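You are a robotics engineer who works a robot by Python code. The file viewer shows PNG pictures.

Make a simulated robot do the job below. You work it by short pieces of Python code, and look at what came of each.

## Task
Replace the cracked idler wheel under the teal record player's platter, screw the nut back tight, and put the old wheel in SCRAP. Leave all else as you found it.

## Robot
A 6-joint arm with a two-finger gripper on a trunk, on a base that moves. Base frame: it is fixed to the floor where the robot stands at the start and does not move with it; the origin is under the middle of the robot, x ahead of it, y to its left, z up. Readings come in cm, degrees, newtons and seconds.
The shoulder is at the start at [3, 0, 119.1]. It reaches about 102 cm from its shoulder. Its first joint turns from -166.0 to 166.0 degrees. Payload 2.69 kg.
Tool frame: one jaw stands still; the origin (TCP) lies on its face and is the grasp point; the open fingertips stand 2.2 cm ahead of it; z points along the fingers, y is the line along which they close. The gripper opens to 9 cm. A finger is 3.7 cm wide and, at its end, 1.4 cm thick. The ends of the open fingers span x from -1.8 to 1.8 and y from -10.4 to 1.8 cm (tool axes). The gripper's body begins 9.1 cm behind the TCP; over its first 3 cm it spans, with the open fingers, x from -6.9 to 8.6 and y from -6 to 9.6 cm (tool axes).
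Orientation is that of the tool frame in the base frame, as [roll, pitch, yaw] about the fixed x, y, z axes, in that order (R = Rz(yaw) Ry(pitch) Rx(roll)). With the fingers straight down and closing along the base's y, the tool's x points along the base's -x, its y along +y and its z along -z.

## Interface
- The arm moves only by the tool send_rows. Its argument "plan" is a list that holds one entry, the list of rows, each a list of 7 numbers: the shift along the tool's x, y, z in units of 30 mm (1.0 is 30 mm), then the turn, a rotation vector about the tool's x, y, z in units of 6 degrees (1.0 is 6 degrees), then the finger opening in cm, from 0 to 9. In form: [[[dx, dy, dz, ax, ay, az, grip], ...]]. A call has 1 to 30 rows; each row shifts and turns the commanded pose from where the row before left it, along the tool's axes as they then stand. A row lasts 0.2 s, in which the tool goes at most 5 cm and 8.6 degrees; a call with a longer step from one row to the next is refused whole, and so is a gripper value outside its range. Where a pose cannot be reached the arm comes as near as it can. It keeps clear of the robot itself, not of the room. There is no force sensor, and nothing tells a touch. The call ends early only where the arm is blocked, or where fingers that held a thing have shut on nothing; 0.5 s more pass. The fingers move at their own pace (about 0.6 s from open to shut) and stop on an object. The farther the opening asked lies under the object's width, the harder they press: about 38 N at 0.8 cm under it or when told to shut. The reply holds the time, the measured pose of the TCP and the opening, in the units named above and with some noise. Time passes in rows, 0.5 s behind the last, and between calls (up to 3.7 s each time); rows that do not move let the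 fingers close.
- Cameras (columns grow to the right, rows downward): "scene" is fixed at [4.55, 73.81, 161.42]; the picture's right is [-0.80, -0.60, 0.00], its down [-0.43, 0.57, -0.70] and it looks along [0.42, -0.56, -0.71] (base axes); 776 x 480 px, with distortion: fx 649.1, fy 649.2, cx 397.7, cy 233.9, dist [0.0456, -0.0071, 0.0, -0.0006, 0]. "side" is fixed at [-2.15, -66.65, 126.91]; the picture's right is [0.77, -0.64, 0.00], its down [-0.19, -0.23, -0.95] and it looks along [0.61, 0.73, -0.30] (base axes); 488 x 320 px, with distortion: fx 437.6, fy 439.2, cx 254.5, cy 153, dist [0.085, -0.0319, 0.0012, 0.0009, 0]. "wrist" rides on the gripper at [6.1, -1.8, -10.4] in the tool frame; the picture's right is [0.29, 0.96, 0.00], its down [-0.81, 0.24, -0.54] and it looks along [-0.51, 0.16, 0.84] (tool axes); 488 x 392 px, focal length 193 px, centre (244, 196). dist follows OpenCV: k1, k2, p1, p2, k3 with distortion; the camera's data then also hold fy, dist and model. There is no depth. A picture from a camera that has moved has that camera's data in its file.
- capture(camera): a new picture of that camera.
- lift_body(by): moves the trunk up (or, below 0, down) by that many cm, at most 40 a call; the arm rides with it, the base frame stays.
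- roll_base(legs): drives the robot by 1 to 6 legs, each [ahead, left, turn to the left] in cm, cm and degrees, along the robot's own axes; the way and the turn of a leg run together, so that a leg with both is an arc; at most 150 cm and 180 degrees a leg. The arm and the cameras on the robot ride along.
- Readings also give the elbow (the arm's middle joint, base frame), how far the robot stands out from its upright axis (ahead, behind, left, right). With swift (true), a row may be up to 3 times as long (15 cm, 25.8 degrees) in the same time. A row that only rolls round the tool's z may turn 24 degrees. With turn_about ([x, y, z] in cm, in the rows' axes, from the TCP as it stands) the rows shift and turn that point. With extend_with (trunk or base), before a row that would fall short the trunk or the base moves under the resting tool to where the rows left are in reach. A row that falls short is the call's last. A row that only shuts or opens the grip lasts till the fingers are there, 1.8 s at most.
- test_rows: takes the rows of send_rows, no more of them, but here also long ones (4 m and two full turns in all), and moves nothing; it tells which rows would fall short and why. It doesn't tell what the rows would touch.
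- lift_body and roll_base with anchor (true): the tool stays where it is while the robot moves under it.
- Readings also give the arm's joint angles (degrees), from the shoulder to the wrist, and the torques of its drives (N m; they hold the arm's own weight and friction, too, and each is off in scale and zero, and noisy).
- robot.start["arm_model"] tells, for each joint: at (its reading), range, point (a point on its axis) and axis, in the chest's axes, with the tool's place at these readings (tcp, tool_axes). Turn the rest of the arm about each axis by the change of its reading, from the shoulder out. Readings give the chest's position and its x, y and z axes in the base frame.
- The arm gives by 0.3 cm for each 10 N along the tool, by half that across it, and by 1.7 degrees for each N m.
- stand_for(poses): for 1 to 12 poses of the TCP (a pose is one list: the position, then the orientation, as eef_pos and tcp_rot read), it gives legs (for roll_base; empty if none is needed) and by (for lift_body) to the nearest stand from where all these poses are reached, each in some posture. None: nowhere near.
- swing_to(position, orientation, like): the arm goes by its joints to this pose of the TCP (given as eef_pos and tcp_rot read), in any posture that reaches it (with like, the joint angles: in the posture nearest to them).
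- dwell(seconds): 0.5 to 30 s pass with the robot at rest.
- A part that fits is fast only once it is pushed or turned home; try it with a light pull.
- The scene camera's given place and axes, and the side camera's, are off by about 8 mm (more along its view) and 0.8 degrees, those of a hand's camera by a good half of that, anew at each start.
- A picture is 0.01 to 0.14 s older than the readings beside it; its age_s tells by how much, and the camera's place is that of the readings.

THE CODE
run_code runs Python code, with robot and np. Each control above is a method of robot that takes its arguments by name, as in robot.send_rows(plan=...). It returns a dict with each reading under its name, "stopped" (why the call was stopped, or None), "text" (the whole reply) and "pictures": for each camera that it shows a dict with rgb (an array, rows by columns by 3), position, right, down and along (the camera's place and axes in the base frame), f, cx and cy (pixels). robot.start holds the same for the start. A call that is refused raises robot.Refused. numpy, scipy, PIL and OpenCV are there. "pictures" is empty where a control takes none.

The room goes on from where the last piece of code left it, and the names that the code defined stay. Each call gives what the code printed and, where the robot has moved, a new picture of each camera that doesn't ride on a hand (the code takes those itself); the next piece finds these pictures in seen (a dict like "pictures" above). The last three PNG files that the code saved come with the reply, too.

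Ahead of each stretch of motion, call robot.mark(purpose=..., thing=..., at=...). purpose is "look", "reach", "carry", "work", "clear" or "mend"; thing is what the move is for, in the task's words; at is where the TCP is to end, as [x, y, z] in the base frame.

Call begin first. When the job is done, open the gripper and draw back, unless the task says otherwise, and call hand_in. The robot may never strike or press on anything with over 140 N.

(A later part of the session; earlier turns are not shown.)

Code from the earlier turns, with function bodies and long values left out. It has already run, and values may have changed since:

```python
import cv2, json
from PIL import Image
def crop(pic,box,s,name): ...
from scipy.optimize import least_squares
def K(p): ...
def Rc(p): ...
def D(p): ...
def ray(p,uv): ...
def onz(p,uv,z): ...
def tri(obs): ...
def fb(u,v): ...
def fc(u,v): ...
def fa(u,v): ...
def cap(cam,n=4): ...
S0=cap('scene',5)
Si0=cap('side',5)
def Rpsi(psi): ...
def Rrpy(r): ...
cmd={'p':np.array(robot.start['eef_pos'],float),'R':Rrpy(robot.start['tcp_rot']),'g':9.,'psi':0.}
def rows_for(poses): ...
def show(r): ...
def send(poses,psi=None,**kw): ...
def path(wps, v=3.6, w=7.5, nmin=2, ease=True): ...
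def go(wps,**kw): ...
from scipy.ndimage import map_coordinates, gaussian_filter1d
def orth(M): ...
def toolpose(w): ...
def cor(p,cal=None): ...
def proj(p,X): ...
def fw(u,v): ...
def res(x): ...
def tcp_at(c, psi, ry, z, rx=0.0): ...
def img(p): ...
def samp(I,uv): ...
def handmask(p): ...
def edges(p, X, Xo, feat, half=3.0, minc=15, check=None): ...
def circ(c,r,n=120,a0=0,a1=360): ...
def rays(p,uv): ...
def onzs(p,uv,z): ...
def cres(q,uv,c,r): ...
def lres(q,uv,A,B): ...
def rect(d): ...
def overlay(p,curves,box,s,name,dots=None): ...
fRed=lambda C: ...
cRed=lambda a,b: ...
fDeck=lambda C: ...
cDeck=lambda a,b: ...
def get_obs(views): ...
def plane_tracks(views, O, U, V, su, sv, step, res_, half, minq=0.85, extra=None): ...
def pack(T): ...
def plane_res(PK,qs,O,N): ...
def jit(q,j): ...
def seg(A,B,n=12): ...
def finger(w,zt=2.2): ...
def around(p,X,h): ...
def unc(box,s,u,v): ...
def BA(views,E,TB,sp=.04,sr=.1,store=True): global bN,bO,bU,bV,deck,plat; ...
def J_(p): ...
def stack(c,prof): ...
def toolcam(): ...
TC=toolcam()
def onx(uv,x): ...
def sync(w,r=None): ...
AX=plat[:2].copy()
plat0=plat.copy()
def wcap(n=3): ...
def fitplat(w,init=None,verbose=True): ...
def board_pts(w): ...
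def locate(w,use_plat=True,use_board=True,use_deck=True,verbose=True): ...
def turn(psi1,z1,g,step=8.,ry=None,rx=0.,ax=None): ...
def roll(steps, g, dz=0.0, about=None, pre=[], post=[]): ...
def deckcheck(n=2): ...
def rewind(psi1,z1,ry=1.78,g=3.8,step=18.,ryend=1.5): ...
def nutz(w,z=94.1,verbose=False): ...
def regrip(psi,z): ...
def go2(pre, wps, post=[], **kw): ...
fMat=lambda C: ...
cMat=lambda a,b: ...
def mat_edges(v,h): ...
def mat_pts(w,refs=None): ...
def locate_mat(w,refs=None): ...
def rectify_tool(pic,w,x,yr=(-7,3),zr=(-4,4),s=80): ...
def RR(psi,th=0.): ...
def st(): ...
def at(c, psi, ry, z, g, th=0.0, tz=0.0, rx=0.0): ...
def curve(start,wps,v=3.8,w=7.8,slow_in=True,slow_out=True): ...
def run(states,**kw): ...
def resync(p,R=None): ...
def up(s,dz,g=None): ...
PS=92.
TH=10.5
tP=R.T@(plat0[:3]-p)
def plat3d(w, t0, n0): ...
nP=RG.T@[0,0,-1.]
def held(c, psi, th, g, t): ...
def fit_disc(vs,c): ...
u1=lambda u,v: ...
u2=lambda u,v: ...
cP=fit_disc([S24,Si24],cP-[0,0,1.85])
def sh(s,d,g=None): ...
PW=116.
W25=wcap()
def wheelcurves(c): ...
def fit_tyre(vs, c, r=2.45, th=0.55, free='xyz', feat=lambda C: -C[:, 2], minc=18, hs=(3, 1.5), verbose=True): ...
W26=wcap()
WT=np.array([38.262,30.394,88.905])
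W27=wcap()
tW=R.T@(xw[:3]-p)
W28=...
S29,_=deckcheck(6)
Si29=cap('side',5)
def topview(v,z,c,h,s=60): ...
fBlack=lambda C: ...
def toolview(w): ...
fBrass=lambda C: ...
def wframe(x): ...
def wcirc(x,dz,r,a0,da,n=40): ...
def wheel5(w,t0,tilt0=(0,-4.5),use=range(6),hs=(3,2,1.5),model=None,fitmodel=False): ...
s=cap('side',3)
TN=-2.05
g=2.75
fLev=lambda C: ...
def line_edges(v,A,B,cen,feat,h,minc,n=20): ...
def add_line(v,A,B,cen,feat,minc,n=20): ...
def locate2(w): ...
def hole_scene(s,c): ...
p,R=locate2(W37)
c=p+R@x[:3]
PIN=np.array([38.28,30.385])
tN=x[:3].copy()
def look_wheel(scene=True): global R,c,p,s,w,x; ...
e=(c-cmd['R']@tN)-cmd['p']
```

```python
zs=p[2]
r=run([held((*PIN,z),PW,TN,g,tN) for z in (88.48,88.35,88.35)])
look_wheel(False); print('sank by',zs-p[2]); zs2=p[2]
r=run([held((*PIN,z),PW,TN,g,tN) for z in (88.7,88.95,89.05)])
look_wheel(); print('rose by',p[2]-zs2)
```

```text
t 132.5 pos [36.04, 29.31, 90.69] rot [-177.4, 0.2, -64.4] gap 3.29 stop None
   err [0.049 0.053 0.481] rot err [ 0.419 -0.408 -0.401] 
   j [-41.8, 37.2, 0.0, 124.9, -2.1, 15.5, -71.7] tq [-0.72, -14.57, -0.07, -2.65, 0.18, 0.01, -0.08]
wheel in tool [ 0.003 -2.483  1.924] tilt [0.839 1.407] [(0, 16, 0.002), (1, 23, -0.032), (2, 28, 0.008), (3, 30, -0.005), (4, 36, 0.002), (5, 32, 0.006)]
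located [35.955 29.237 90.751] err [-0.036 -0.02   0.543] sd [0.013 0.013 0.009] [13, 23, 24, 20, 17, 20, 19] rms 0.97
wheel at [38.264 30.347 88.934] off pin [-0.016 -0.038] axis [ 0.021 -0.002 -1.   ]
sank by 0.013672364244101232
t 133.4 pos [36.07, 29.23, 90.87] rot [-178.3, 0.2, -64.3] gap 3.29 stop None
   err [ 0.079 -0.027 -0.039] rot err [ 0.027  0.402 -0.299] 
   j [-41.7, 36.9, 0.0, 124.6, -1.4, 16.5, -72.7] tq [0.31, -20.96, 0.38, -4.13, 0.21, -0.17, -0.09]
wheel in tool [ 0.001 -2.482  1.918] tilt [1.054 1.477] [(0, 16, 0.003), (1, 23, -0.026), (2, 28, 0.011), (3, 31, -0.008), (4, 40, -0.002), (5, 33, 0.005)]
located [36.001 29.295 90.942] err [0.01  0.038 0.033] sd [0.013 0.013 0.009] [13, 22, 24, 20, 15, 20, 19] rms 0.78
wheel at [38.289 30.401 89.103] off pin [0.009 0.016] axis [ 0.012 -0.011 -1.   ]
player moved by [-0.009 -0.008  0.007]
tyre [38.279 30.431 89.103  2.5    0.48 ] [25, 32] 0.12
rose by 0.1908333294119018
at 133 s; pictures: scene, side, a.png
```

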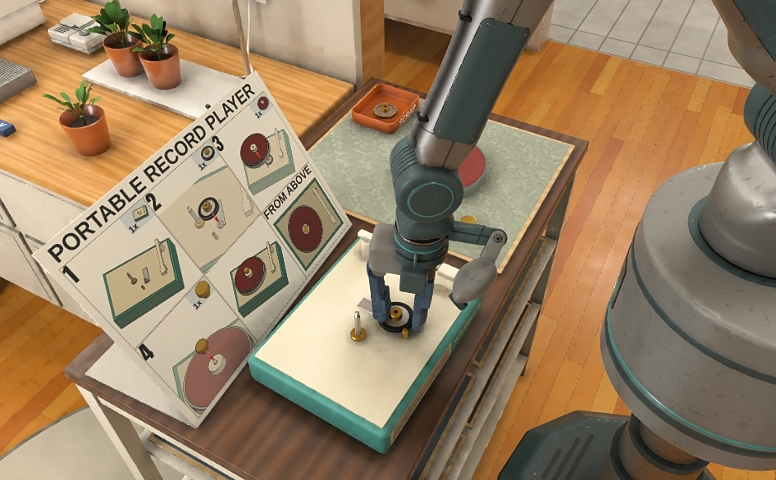

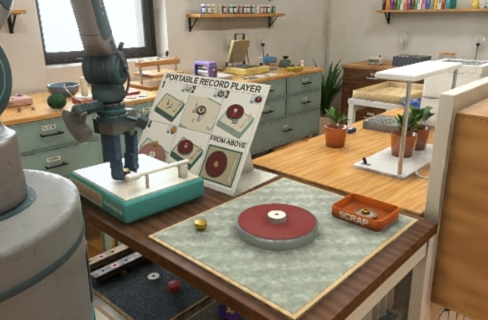

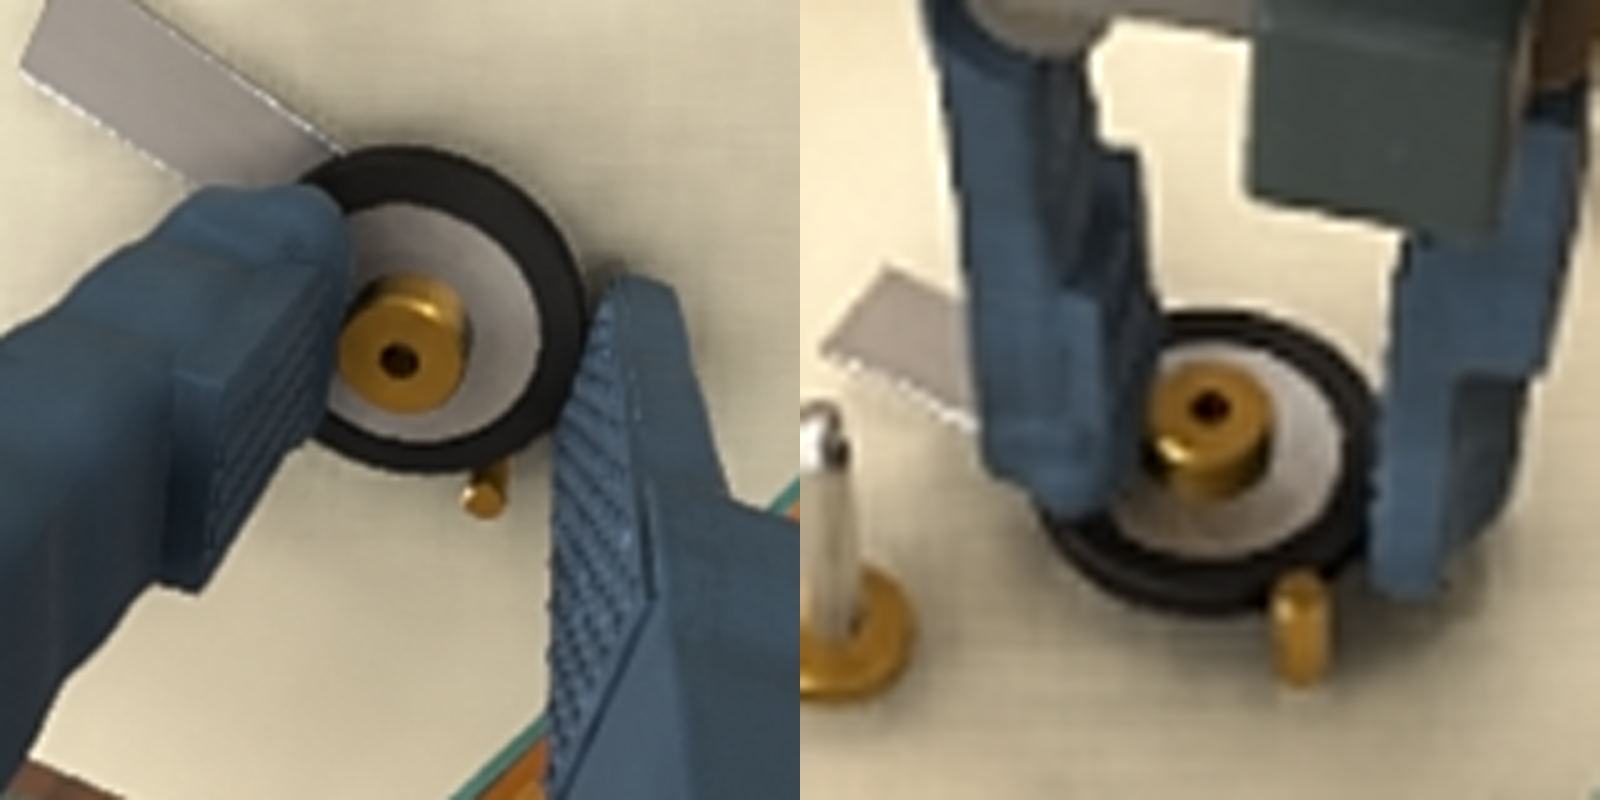

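```python
def rel_pose(wa,xa,wb,xb):
    # photometric fit of the tyre's top face (cracks) from picture a to picture b
    a=np.linspace(0,2*np.pi,500,endpoint=False); rr=np.linspace(1.95,2.33,7); A,Rr=np.meshgrid(a,rr)
    def P(x):
        u,w_,n=wframe(x); return (x[:3]-n*.05+Rr[...,None]*(np.cos(A+x[5])[...,None]*u+np.sin(A+x[5])[...,None]*w_)).reshape(-1,3)
    def F(w,x):
        uv=proj(TC,P(x)); f=np.log(map_coordinates(cv2.GaussianBlur(img(w).mean(2),(0,0),.6),[uv[:,1],uv[:,0]],order=3)+5).reshape(A.shape)
        return (f-gaussian_filter1d(f,8,axis=1,mode='wrap')).ravel()
    ref=F(wa,np.r_[xa,0]); best=None
    for r0 in np.radians([-6,-4,-2,0,2,4,6]):
        s=least_squares(lambda x:F(wb,x)-ref,np.r_[xb,r0],x_scale=[.05,.05,.05,.02,.02,.02],loss='soft_l1',f_scale=.03,diff_step=None)
        if best is None or s.cost<best.cost: best=s
    return best.x,np.std(best.fun)/np.std(ref)
xa=wheel5(W26,[-.16,-2.5,1.2]); 
for nm,w_,t0 in (('W25',W25,[-.24,-3.15,3.69]),('W26',W26,xa[:3]),('W27',W27,tW),('W28',W28,tW)):
    xb,qq=rel_pose(W26,xa,w_,wheel5(w_,t0)); w2=dict(w_); p_,R_=locate2(w2)
    print('>>',nm,'old wheel',p_+R_@xb[:3],'axis',np.degrees(R_@wframe(xb)[2])[:2],'spin',np.degrees(xb[5]),qq)
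Image.fromarray(np.hstack([(255*(overlay(v,[],(195,168,225,198),16,None)/255.)**.6).astype(np.uint8) for v in (W26,W27,W28)])).save('a.png')
```

```text
wheel in tool [-0.148 -2.498  1.169] tilt [-0.139 -4.65 ] [(0, 24, 0.001), (1, 21, 0.001), (2, 40, -0.0), (3, 40, -0.001), (4, 40, 0.002), (5, 39, 0.0)]
wheel in tool [-0.243 -3.15   3.688] tilt [ 0.013 -4.004] [(0, 32, 0.003), (1, 26, 0.003), (2, 40, -0.006), (3, 40, -0.001), (4, 40, 0.0), (5, 36, 0.011)]
located [35.804 28.95  92.794] err [-0.149 -0.23   0.101] sd [0.023 0.016 0.011] [14, 3, 26, 20, 20, 20, 20] rms 0.74
>> W25 old wheel [38.272 30.412 88.871] axis [0.074 0.149] spin -0.17339374000633725 0.28011143
wheel in tool [-0.148 -2.498  1.169] tilt [-0.139 -4.65 ] [(0, 24, 0.001), (1, 21, 0.001), (2, 40, -0.0), (3, 40, -0.001), (4, 40, 0.002), (5, 39, 0.0)]
located [36.2   29.25  90.258] err [ 0.095 -0.093 -0.135] sd [0.028 0.014 0.011] [9, 16, 20, 20, 8, 20] rms 1.09
>> W26 old wheel [38.295 30.422 88.893] axis [-0.024  0.152] spin 2.326218701191487e-07 1.7625341e-06
wheel in tool [ 0.089 -2.452  1.155] tilt [ 0.1   -5.197] [(0, 24, 0.008), (1, 21, 0.0), (2, 40, -0.006), (3, 40, -0.004), (4, 40, 0.005), (5, 37, 0.011)]
located [36.134 29.43  90.303] err [0.019 0.083 0.009] sd [0.028 0.013 0.011] [7, 16, 20, 19, 17, 20] rms 0.97
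>> W27 old wheel [38.284 30.371 88.949] axis [0.103 0.117] spin 4.637562579484449 0.26605067
wheel in tool [ 0.092 -2.449  1.146] tilt [ 0.158 -4.44 ] [(0, 26, 0.006), (1, 19, 0.001), (2, 40, -0.006), (3, 40, -0.006), (4, 40, 0.003), (5, 37, 0.011)]
located [36.135 29.418 90.71 ] err [ 0.031 -0.029  0.028] sd [0.031 0.015 0.012] [8, 16, 20, 20, 18, 20] rms 1.18
>> W28 old wheel [38.279 30.363 89.35 ] axis [-0.081  0.119] spin 4.605528856344888 0.24789058
at 133 s; pictures: a.png
```

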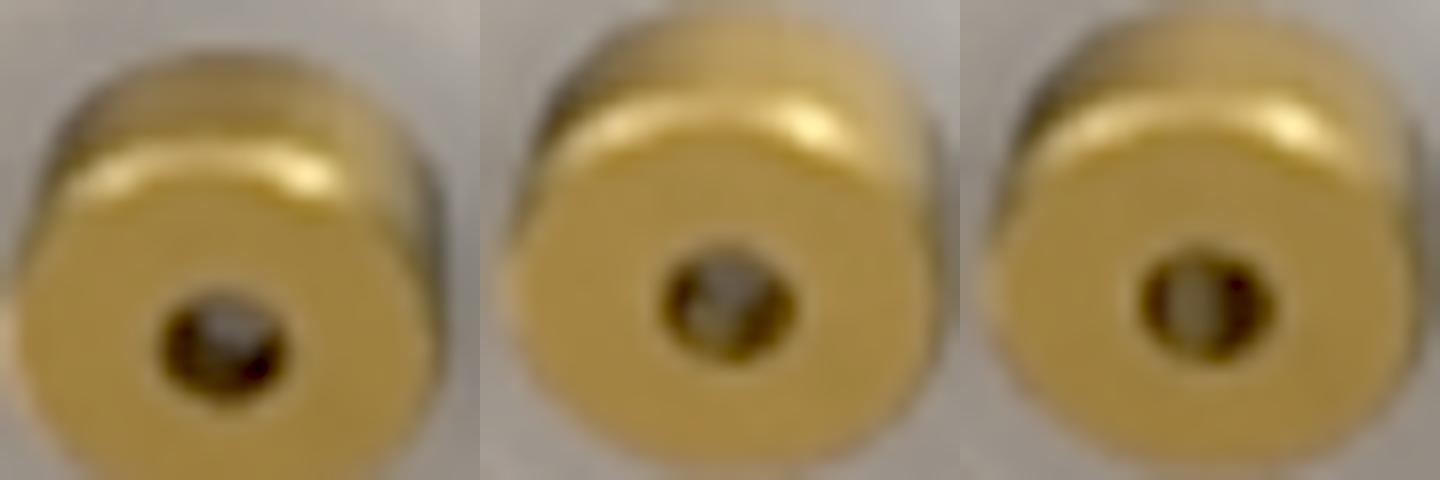

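```python
r=run([held((*PIN,z),PW,TN,g,tN) for z in (88.9,88.8)])
s0=held((*PIN,88.88),PW,TN,g,tN); yd=Rpsi(PW)[:,1]
robot.mark(purpose='clear',thing='new idler wheel',at=[float(v) for v in s0[:3]+yd*.2+[0,0,3.]])
r=run([up(s0,0,3.7),sh(s0,yd*.12+[0,0,.12],4.0),sh(s0,yd*.2+[0,0,.6],4.3),sh(s0,yd*.2+[0,0,1.6],4.7),sh(s0,yd*.2+[0,0,3.],4.7)])
W40=wcap(); p,R=locate2(W40); x=wheel5(W40,R.T@(WT-p),(0,2),hs=(5,3,2,1.5)); print('new wheel',p+R@x[:3],'axis',np.degrees(R@wframe(x)[2])[:2])
S40,_=deckcheck(3); fit_tyre([S40],WT,2.5,.48,free='xy',feat=fBlack,minc=60)
Image.fromarray(np.hstack([overlay(W40,[],(130,90,290,250),5,None),overlay(S40,[],around(S40,WT+[0,0,1],40),10,None)])).save('a.png')
```

```text
t 134.0 pos [36.12, 29.12, 90.87] rot [-178.0, 0.1, -64.3] gap 3.29 stop None
   err [ 0.129 -0.137  0.211] rot err [ 0.068  0.089 -0.3  ] 
   j [-41.7, 37.1, 0.0, 124.8, -1.5, 16.1, -72.5] tq [-1.02, -18.64, 0.45, -4.84, 0.06, -0.09, 0.04]
t 135.5 pos [36.01, 29.14, 93.66] rot [-178.0, 0.1, -64.3] gap 4.73 stop None
   err [ 0.199 -0.029 -0.079] rot err [ 0.068  0.089 -0.3  ] 
   j [-41.8, 33.0, 0.0, 125.3, -1.4, 19.6, -72.6] tq [-0.28, -19.66, 0.26, -5.4, 0.11, 0.03, 0.02]
located [35.907 29.191 93.707] err [ 0.096  0.022 -0.032] sd [0.019 0.016 0.01 ] [15, 27, 28, 20, 18, 20, 20] rms 0.8
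wheel in tool [-0.094 -2.468  4.994] tilt [0.068 2.281] [(0, 33, -0.001), (1, 40, -0.01), (2, 40, 0.028), (3, 40, -0.008), (4, 40, 0.009), (5, 24, -0.038)]
new wheel [38.238 30.43  88.8  ] axis [-0.337 -0.053]
player moved by [-0.007 -0.008  0.017]
tyre [38.224 30.376 88.905  2.5    0.48 ] [45, 30] 0.09
at 136 s; pictures: scene, side, a.png
```

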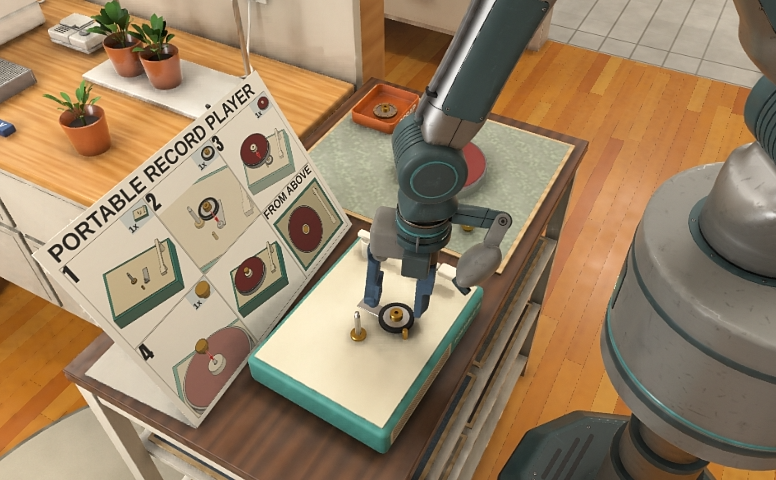

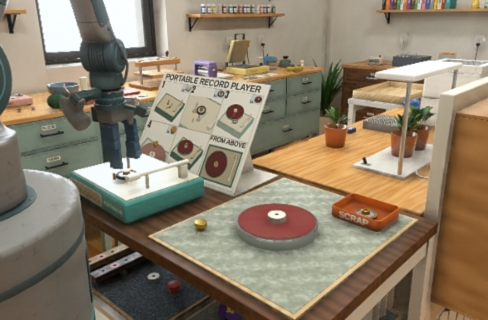

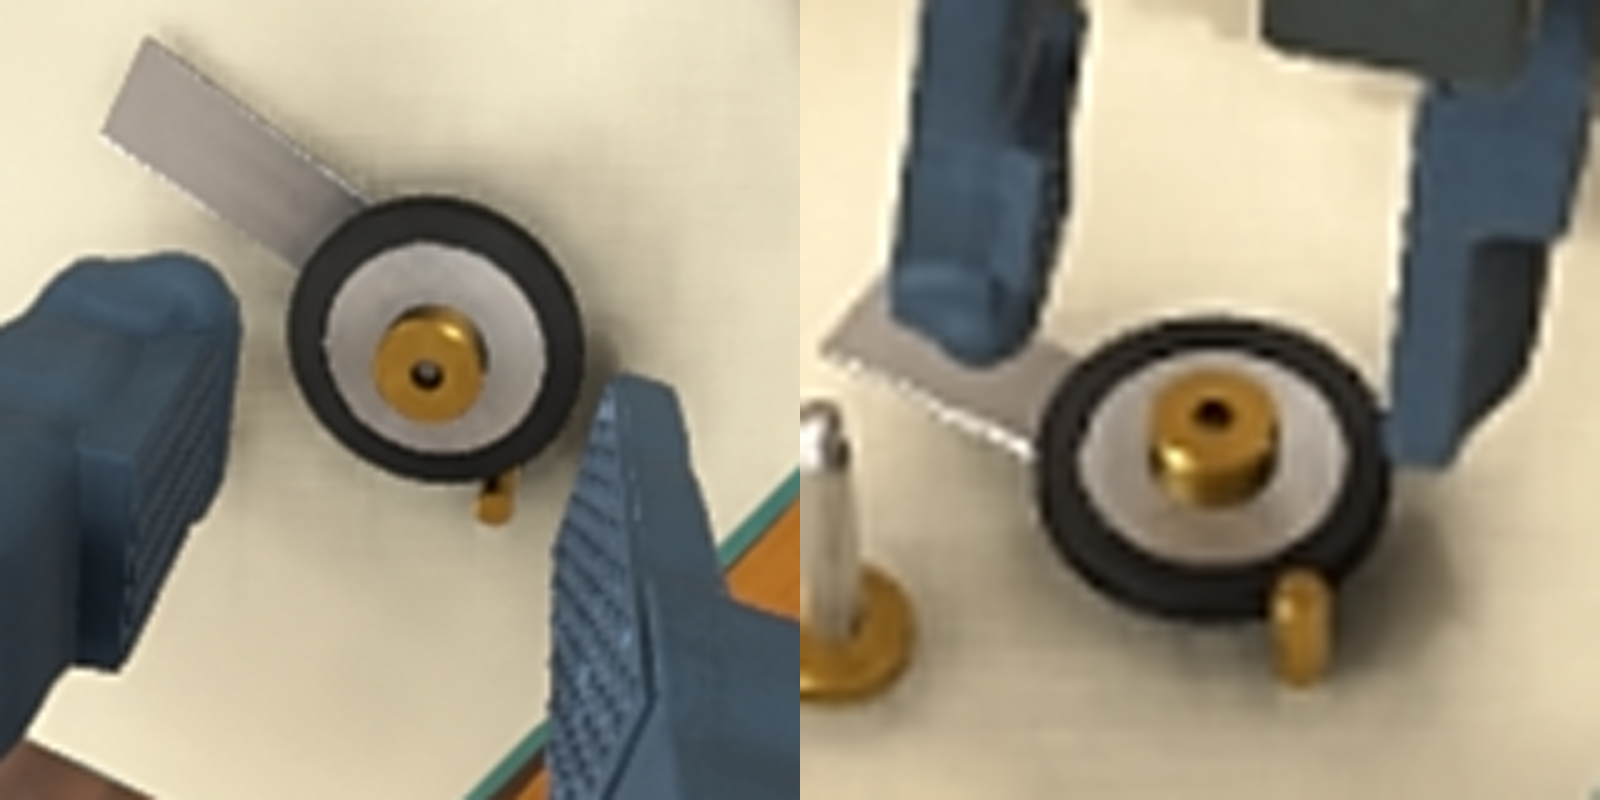

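```python
resync(p); cP=fit_disc([S29,Si29],cP); PM=55.
def overhub(c,psi,dy,dz,g): return sh(held(c,psi,TH,g,np.array([0,-2.09,2.36])),Rpsi(psi)[:,1]*dy+[0,0,dz])
robot.mark(purpose='reach',thing='platter',at=[float(v) for v in overhub(cP,PM,0,0,4)[:3]])
off=np.array([0,-.3,0])
r=run(curve(st(),[up(st(),2.5),at((40,26),109,2.5,96,4.7,0,2.2),at((46.5,12),83,2.3,95.5,4.7,5,2.2),overhub(cP+[-1,2,0],PM+3,.35,6,4.7),overhub(cP+off,PM,.35,2.0,4.7)]))
W41=wcap(); R=toolpose(W41)[1]; t,n=plat3d(W41,R.T@(cP-cmd['p']+off),nP); p=cP-R@t; print(p,p-cmd['p'])
crop(W41,(0,0,488,392),2,'a.png')
```

```text
disc [54.959 -5.425 85.036] [120, 120] 0.07684768779801984
t 139.2 pos [53.18, -4.67, 89.63] rot [169.2, 0.0, -125.2] gap 4.73 stop None
   err [-0.161 -0.078 -0.107] rot err [ 0.173  0.245 -0.2  ] 
   j [7.6, 46.6, 0.0, 104.2, 7.9, 38.9, -69.1] tq [-1.11, -24.0, -0.16, -5.91, 0.22, 0.26, -0.03]
disc in tool [-0.123 -2.933  4.253] tilt [  0.004 -11.093] n 122 rms 0.013
[53.175 -4.314 89.757] [-0.166  0.279  0.02 ]
at 139 s; pictures: scene, side, a.png
```

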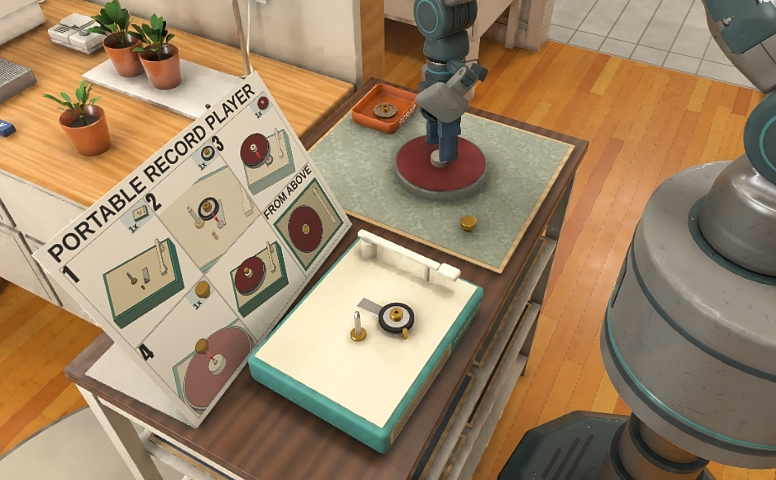

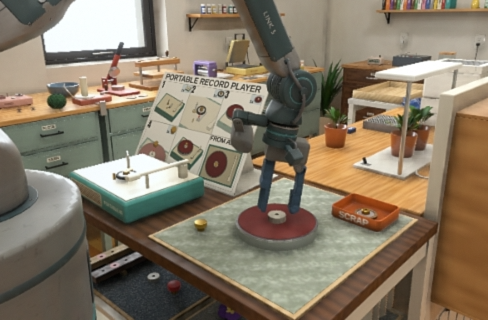

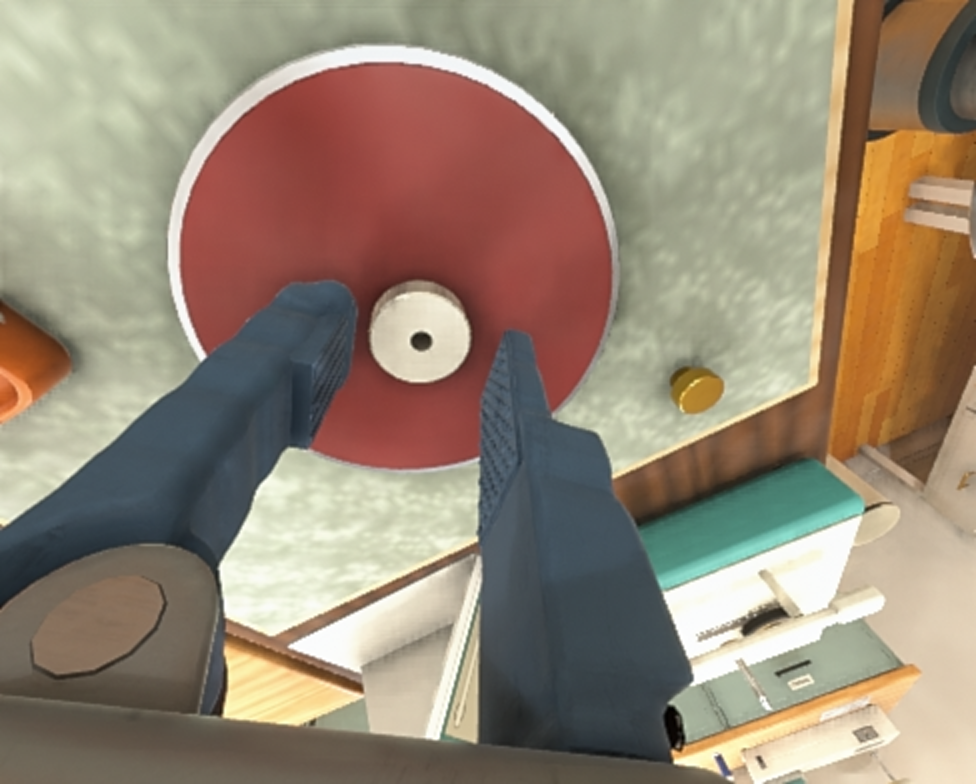

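```python
resync(cmd['p']+[0,.3,0]+.7*(p-cmd['p']-[0,.3,0]))
r=run([overhub(cP,PM,.32,1.35,4.7),overhub(cP,PM,.28,.7,4.7),overhub(cP,PM,.2,.28,4.3),overhub(cP,PM,.14,.12,4.3)])
W42=wcap(2); R=toolpose(W42)[1]; t,n=plat3d(W42,R.T@(cP-cmd['p']),nP); p=cP-R@t; print(p-cmd['p'])
assert np.abs(p-cmd['p']).max()<.35
resync(cmd['p']+.6*(p-cmd['p']))
r=run([overhub(cP,PM,.03,-.04,3.95),overhub(cP,PM,.03,-.04,2.8)])
W43=wcap(); tP3,nP3=plat3d(W43,tP,nP)
crop(W43,(130,100,330,290),5,'a.png')
```

```text
t 140.3 pos [53.74, -4.77, 87.88] rot [169.2, 0.0, -125.2] gap 4.29 stop None
   err [ 0.227 -0.358  0.023] rot err [ 0.173  0.245 -0.2  ] 
   j [7.7, 49.1, 0.0, 102.9, 8.0, 37.7, -69.3] tq [-0.8, -24.65, 0.0, -5.23, 0.13, -0.05, -0.06]
disc in tool [ 0.002 -2.227  2.478] tilt [  0.014 -11.028] n 121 rms 0.013
[ 0.034 -0.022  0.029]
t 141.0 pos [53.61, -4.91, 87.78] rot [169.4, 0.0, -125.1] gap 3.74 stop None
   err [ 0.007 -0.434  0.083] rot err [ 0.057  0.082 -0.1  ] 
   j [7.7, 49.2, 0.0, 102.8, 7.9, 37.4, -69.3] tq [-0.12, -22.3, 0.56, -5.29, 0.15, 0.09, -0.08]
disc in tool [-0.01  -2.09   2.386] tilt [ -0.029 -10.783] n 120 rms 0.013
at 141 s; pictures: scene, side, a.png
```

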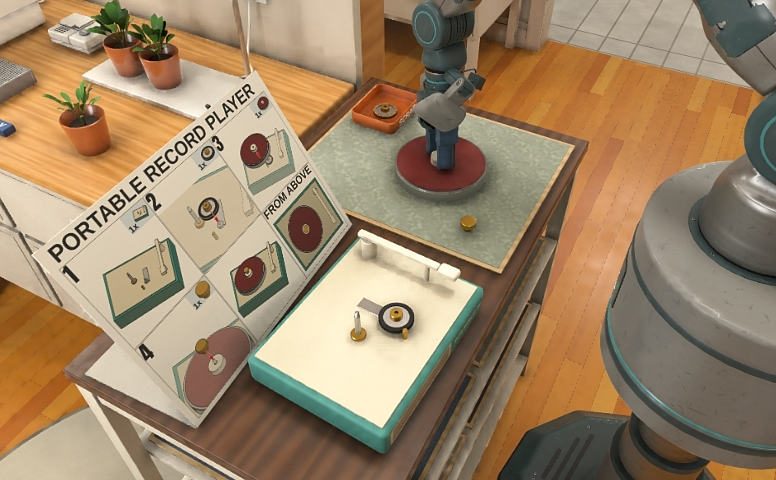

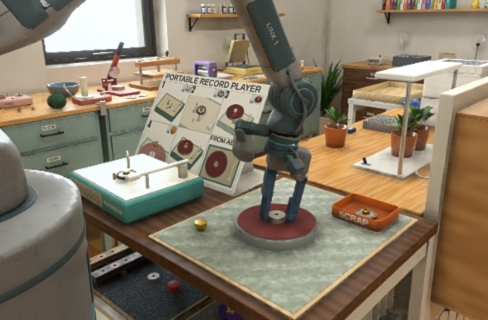

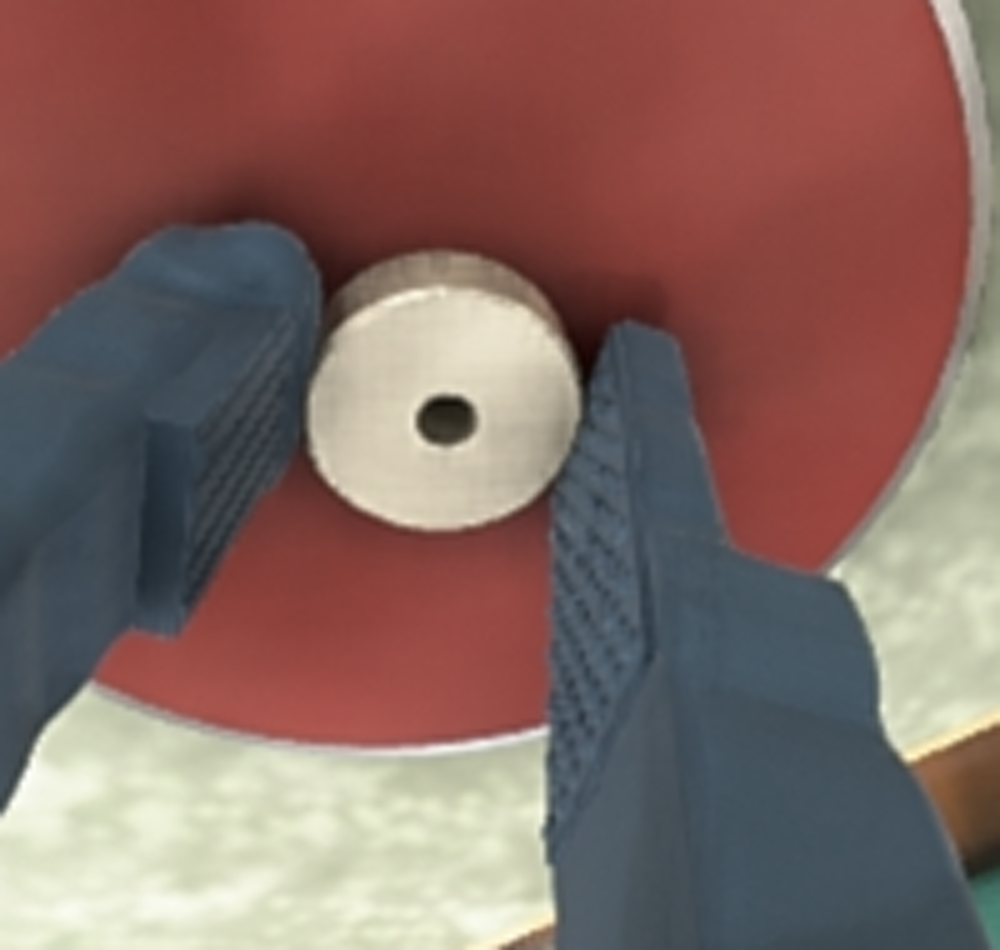

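```python
tP=tP3.copy(); g=2.8
robot.mark(purpose='carry',thing='platter',at=[float(v) for v in held(plat0[:3],PS,TH,g,tP)[:3]])
s0=st(); r=run([up(s0,z) for z in (.2,.55,1.0)])
w=wcap(1); t,n=plat3d(w,tP,nP3); assert np.linalg.norm(t-tP)<.1
resync(cmd['p']+[-.08,-.33,-.05])
r=run(curve(st(),[held((*cP[:2],89.5),PM,TH,g,tP),held((53.6,-2.5,94.5),57,TH,g,tP),held((49,12,98.3),69,TH,g,tP),held((42,31,98.5),89,TH,g,tP),held((*AX,97.3),PS,TH,g,tP),held((*AX,96.2),PS,TH,g,tP)],v=3.0))
def disc5(vs,c):
    x=np.r_[c,0,0]; a=np.linspace(0,2*np.pi,160,endpoint=False)
    def fr(x):
        n=np.array([x[3],x[4],1.]);n/=np.linalg.norm(n);u=np.cross([0,1,0],n);u/=np.linalg.norm(u);return u,np.cross(n,u),n
    for h in (4,2):
        u,w_,n=fr(x); C=np.outer(np.cos(a),u)+np.outer(np.sin(a),w_)
        ES=[(cor(v),edges(v,x[:3]+C*plat0[3],x[:3]+C*(plat0[3]+.1),lambda C:C[:,0]-C[:,1],h,15,lambda a,b:b[0]>=b[2]-6)) for v in vs]
        def f(x):
            n=fr(x)[2]; o=[]
            for q,e in ES:
                d=rays(q,e); X=q['position']+d*(((x[:3]-q['position'])@n)/(d@n))[:,None]; U=X-x[:3]; U/=np.linalg.norm(U,axis=1)[:,None]; Y=x[:3]+U*plat0[3]
                A=proj(q,Y); t=proj(q,Y+.01*np.cross(n,U))-A; t/=np.linalg.norm(t,axis=1)[:,None]; o.append((e-A)[:,0]*t[:,1]-(e-A)[:,1]*t[:,0])
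            return np.concatenate(o)
        s=least_squares(f,x,loss='cauchy',f_scale=.3); x=s.x
    print('disc (fixed cams)',x[:3],'lean',np.degrees(x[3:]),[len(e) for q,e in ES],round(float(np.median(np.abs(s.fun))),2)); return x
d0=disc5([S0,Si0],plat0[:3])
def look_plat():
    global w,t,n,p,R,c,dd,s,si,hole
    w=wcap(2); t,n=plat3d(w,tP,nP3); p,R=locate(w,use_plat=False); c=p+R@t; print('disc (wrist)',c,'lean',np.degrees(-R@n)[:2],'hole off axis',(c+R@n*2.2)[:2]-AX)
    s,_=deckcheck(3); si=cap('side',3); si['cam']='side'; dd=disc5([s,si],c); hole=dd[:3]-(d0[:3]-plat0[:3]); hole[:2]-=2.2*(dd[3:]-d0[3:]); print('hole off axis (fixed)',hole[:2]-AX,'z',hole[2])
    Image.fromarray(np.hstack([overlay(w,[],(0,0,488,392),2,None)[:780],overlay(si,[],(85,110,165,188),10,None)])).save('a.png')
look_plat()
```

```text
t 142.1 pos [53.58, -4.8, 88.39] rot [169.2, -0.2, -125.1] gap 3.74 stop None
   err [-0.023 -0.324 -0.307] rot err [ 0.009  0.36  -0.101] 
   j [7.7, 48.4, 0.0, 103.0, 8.0, 38.4, -69.2] tq [0.14, -27.19, 0.01, -6.45, 0.15, 0.4, -0.01]
disc in tool [-0.008 -2.091  2.389] tilt [ -0.089 -10.789] n 118 rms 0.015
t 147.1 pos [39.53, 35.47, 98.77] rot [169.6, 0.1, -88.1] gap 3.74 stop None
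   err [ 0.179  0.183 -0.157] rot err [ 0.103 -0.097 -0.1  ] 
   j [-41.0, 36.6, 0.0, 105.1, 9.2, 46.5, -57.7] tq [-0.39, -24.56, 0.88, -8.29, 0.35, 0.34, -0.06]
disc (fixed cams) [40.959 35.36  90.662] lean [ 0.044 -0.139] [149, 144] 0.09
disc in tool [-0.014 -2.103  2.385] tilt [  0.047 -10.595] n 106 rms 0.01
located TCP [39.366 35.447 98.71 ] err vs cmd [ 0.015  0.16  -0.217] [ 0.114  0.031 -0.099] 
   jit [-0.101 -0.048  0.096  0.024  0.05   0.075] sd [0.054 0.076 0.018 0.125 0.12  0.088] [(1, 6), (3, 11)] 5 rms 0.51
disc (wrist) [40.997 35.521 95.981] lean [-0.066 -0.07 ] hole off axis [0.029 0.17 ]
player moved by [-0.005  0.025  0.062]
disc (fixed cams) [41.023 35.544 95.977] lean [-0.05  -0.039] [121, 129] 0.12
hole off axis (fixed) [0.067 0.18 ] z 95.93692395900405
at 147 s; pictures: scene, side, a.png
```

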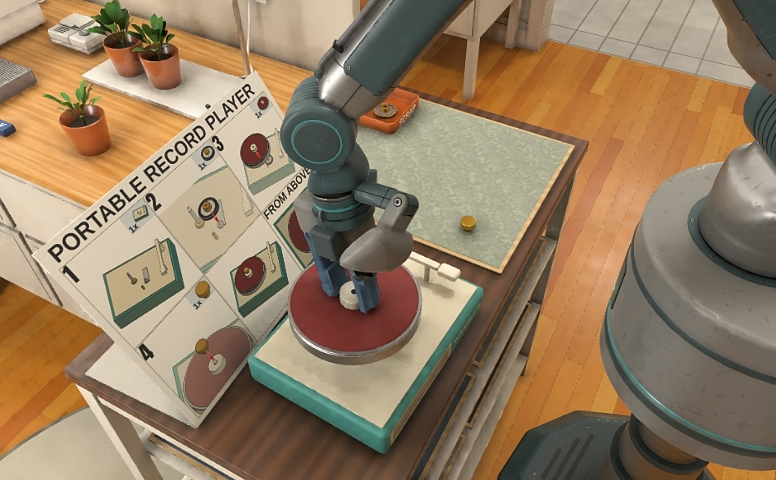

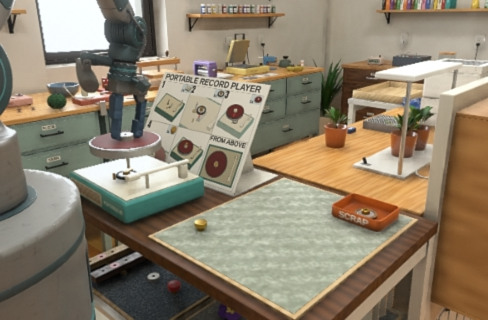

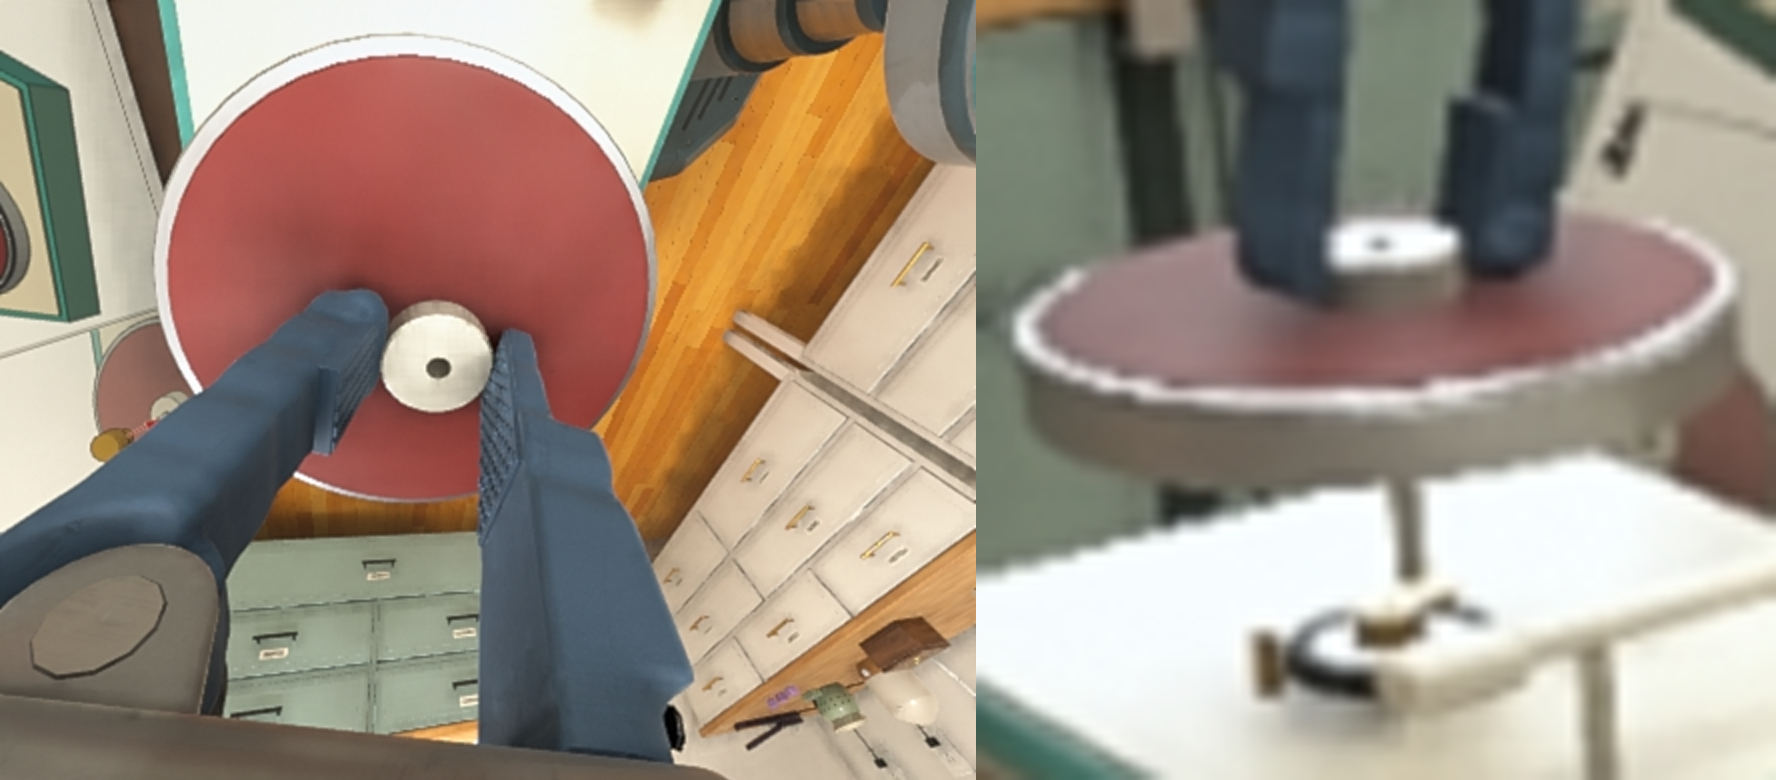

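```python
def perr(): return (hole+c)/2-(cmd['p']+cmd['R']@tP)
resync(cmd['p']+.85*perr())
r=run([held((*AX,z),PS,TH,g,tP) for z in (95.7,95.3,94.9,94.6,94.5)])
look_plat()
```

```text
t 148.2 pos [39.52, 35.08, 97.32] rot [169.6, 0.2, -88.1] gap 3.74 stop None
   err [ 0.169 -0.207  0.093] rot err [ 0.203 -0.093 -0.1  ] 
   j [-40.8, 37.7, 0.0, 105.9, 9.5, 44.7, -58.3] tq [-0.87, -24.31, 0.78, -7.33, 0.19, 0.38, -0.01]
disc in tool [-0.018 -2.114  2.384] tilt [ -0.143 -10.357] n 107 rms 0.014
located TCP [39.31  35.129 97.331] err vs cmd [-0.041 -0.159  0.103] [ 0.183 -0.029 -0.196] 
   jit [-0.167  0.015 -0.027  0.103  0.063  0.026] sd [0.073 0.086 0.02  0.143 0.176 0.108] [(1, 8), (3, 12)] 3 rms 0.55
disc (wrist) [40.954 35.207 94.603] lean [ 0.117 -0.32 ] hole off axis [-0.02  -0.134]
player moved by [-0.005  0.025  0.065]
disc (fixed cams) [40.937 35.179 94.638] lean [-0.083 -0.32 ] [120, 133] 0.12
hole off axis (fixed) [-0.017 -0.174] z 94.59720151183153
at 148 s; pictures: scene, side, a.png
```

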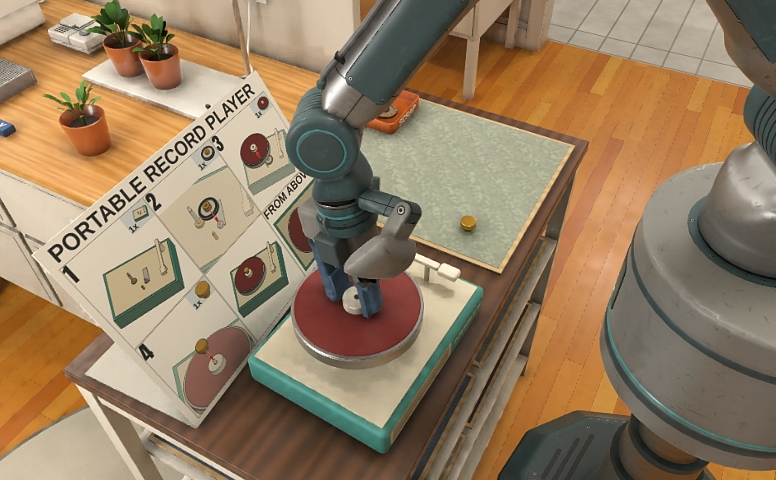

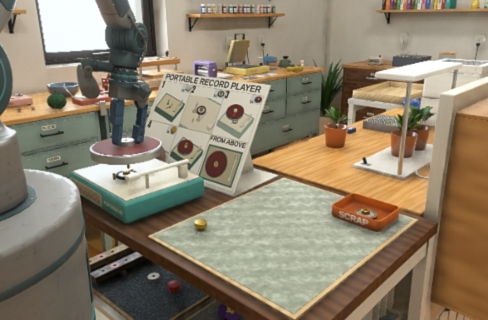

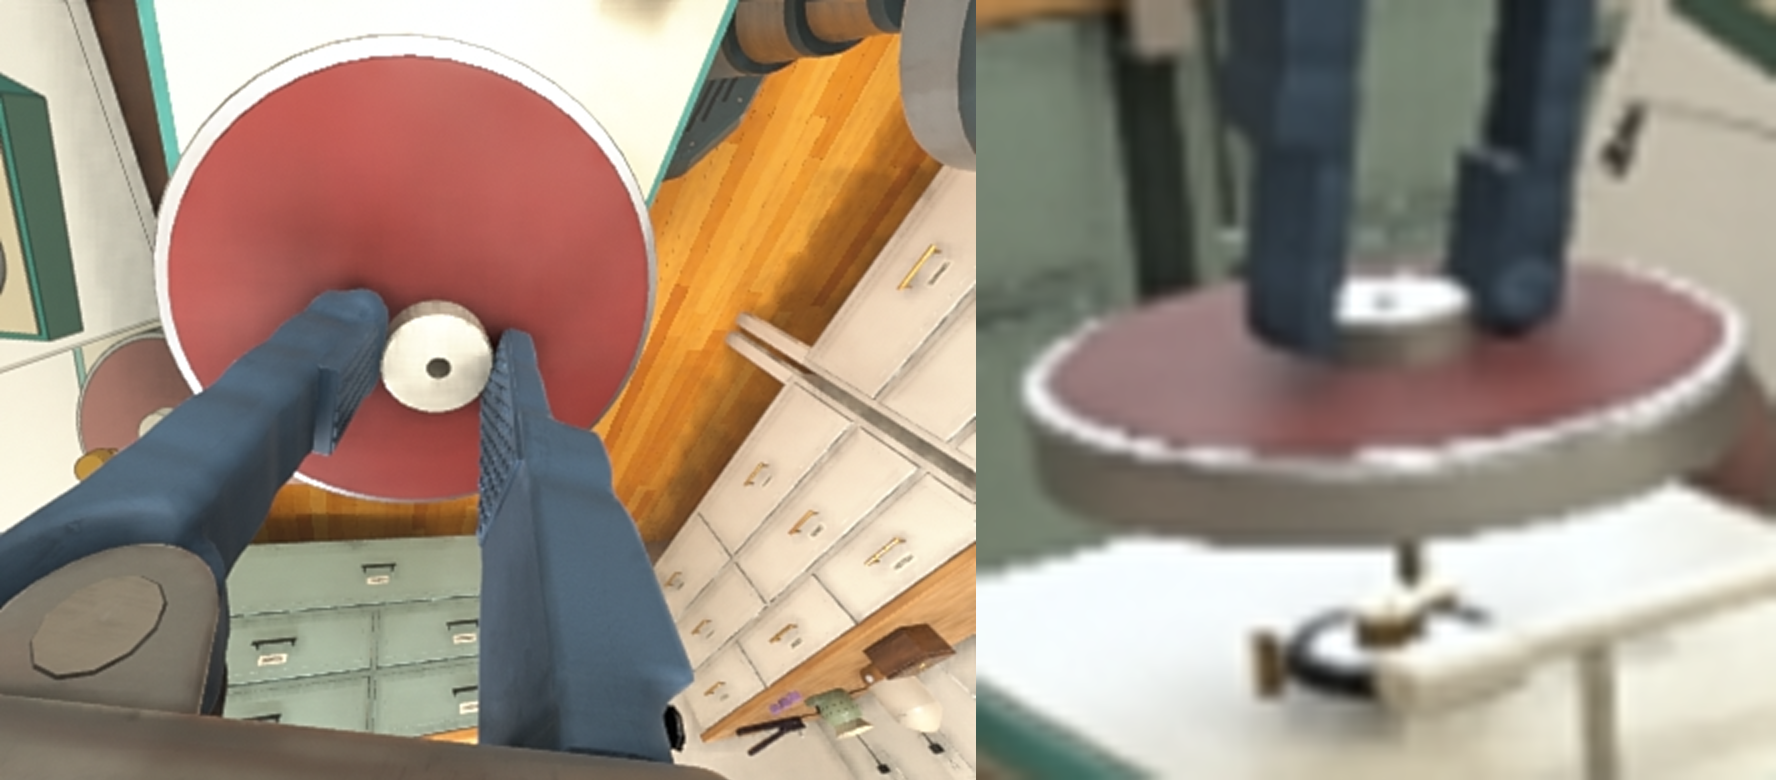

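```python
resync(cmd['p']+.75*perr())
r=run([held((*AX,z),PS,TH,g,tP) for z in (94.4,94.15,93.9,93.7,93.6)])
look_plat()
```

```text
t 149.5 pos [39.56, 35.18, 96.33] rot [169.3, 0.2, -88.0] gap 3.74 stop None
   err [ 0.209 -0.107  0.003] rot err [0.193 0.207 0.   ] 
   j [-40.7, 38.9, 0.0, 105.4, 9.8, 44.1, -58.7] tq [1.08, -24.27, 0.21, -7.94, 0.03, 0.15, 0.0]
disc in tool [-0.017 -2.11   2.384] tilt [ -0.176 -10.409] n 106 rms 0.012
located TCP [39.429 35.283 96.415] err vs cmd [ 0.078 -0.004  0.087] [ 0.231  0.273 -0.218] 
   jit [-0.278 -0.01   0.032 -0.006  0.055 -0.003] sd [0.072 0.081 0.02  0.13  0.182 0.108] [(1, 8), (3, 13)] 3 rms 2.55
disc (wrist) [41.055 35.362 93.679] lean [ 0.369 -0.402] hole off axis [0.071 0.024]
player moved by [-0.006  0.026  0.064]
disc (fixed cams) [41.025 35.334 93.698] lean [ 0.204 -0.278] [120, 140] 0.12
hole off axis (fixed) [ 0.059 -0.021] z 93.6581236077125
at 149 s; pictures: scene, side, a.png
```

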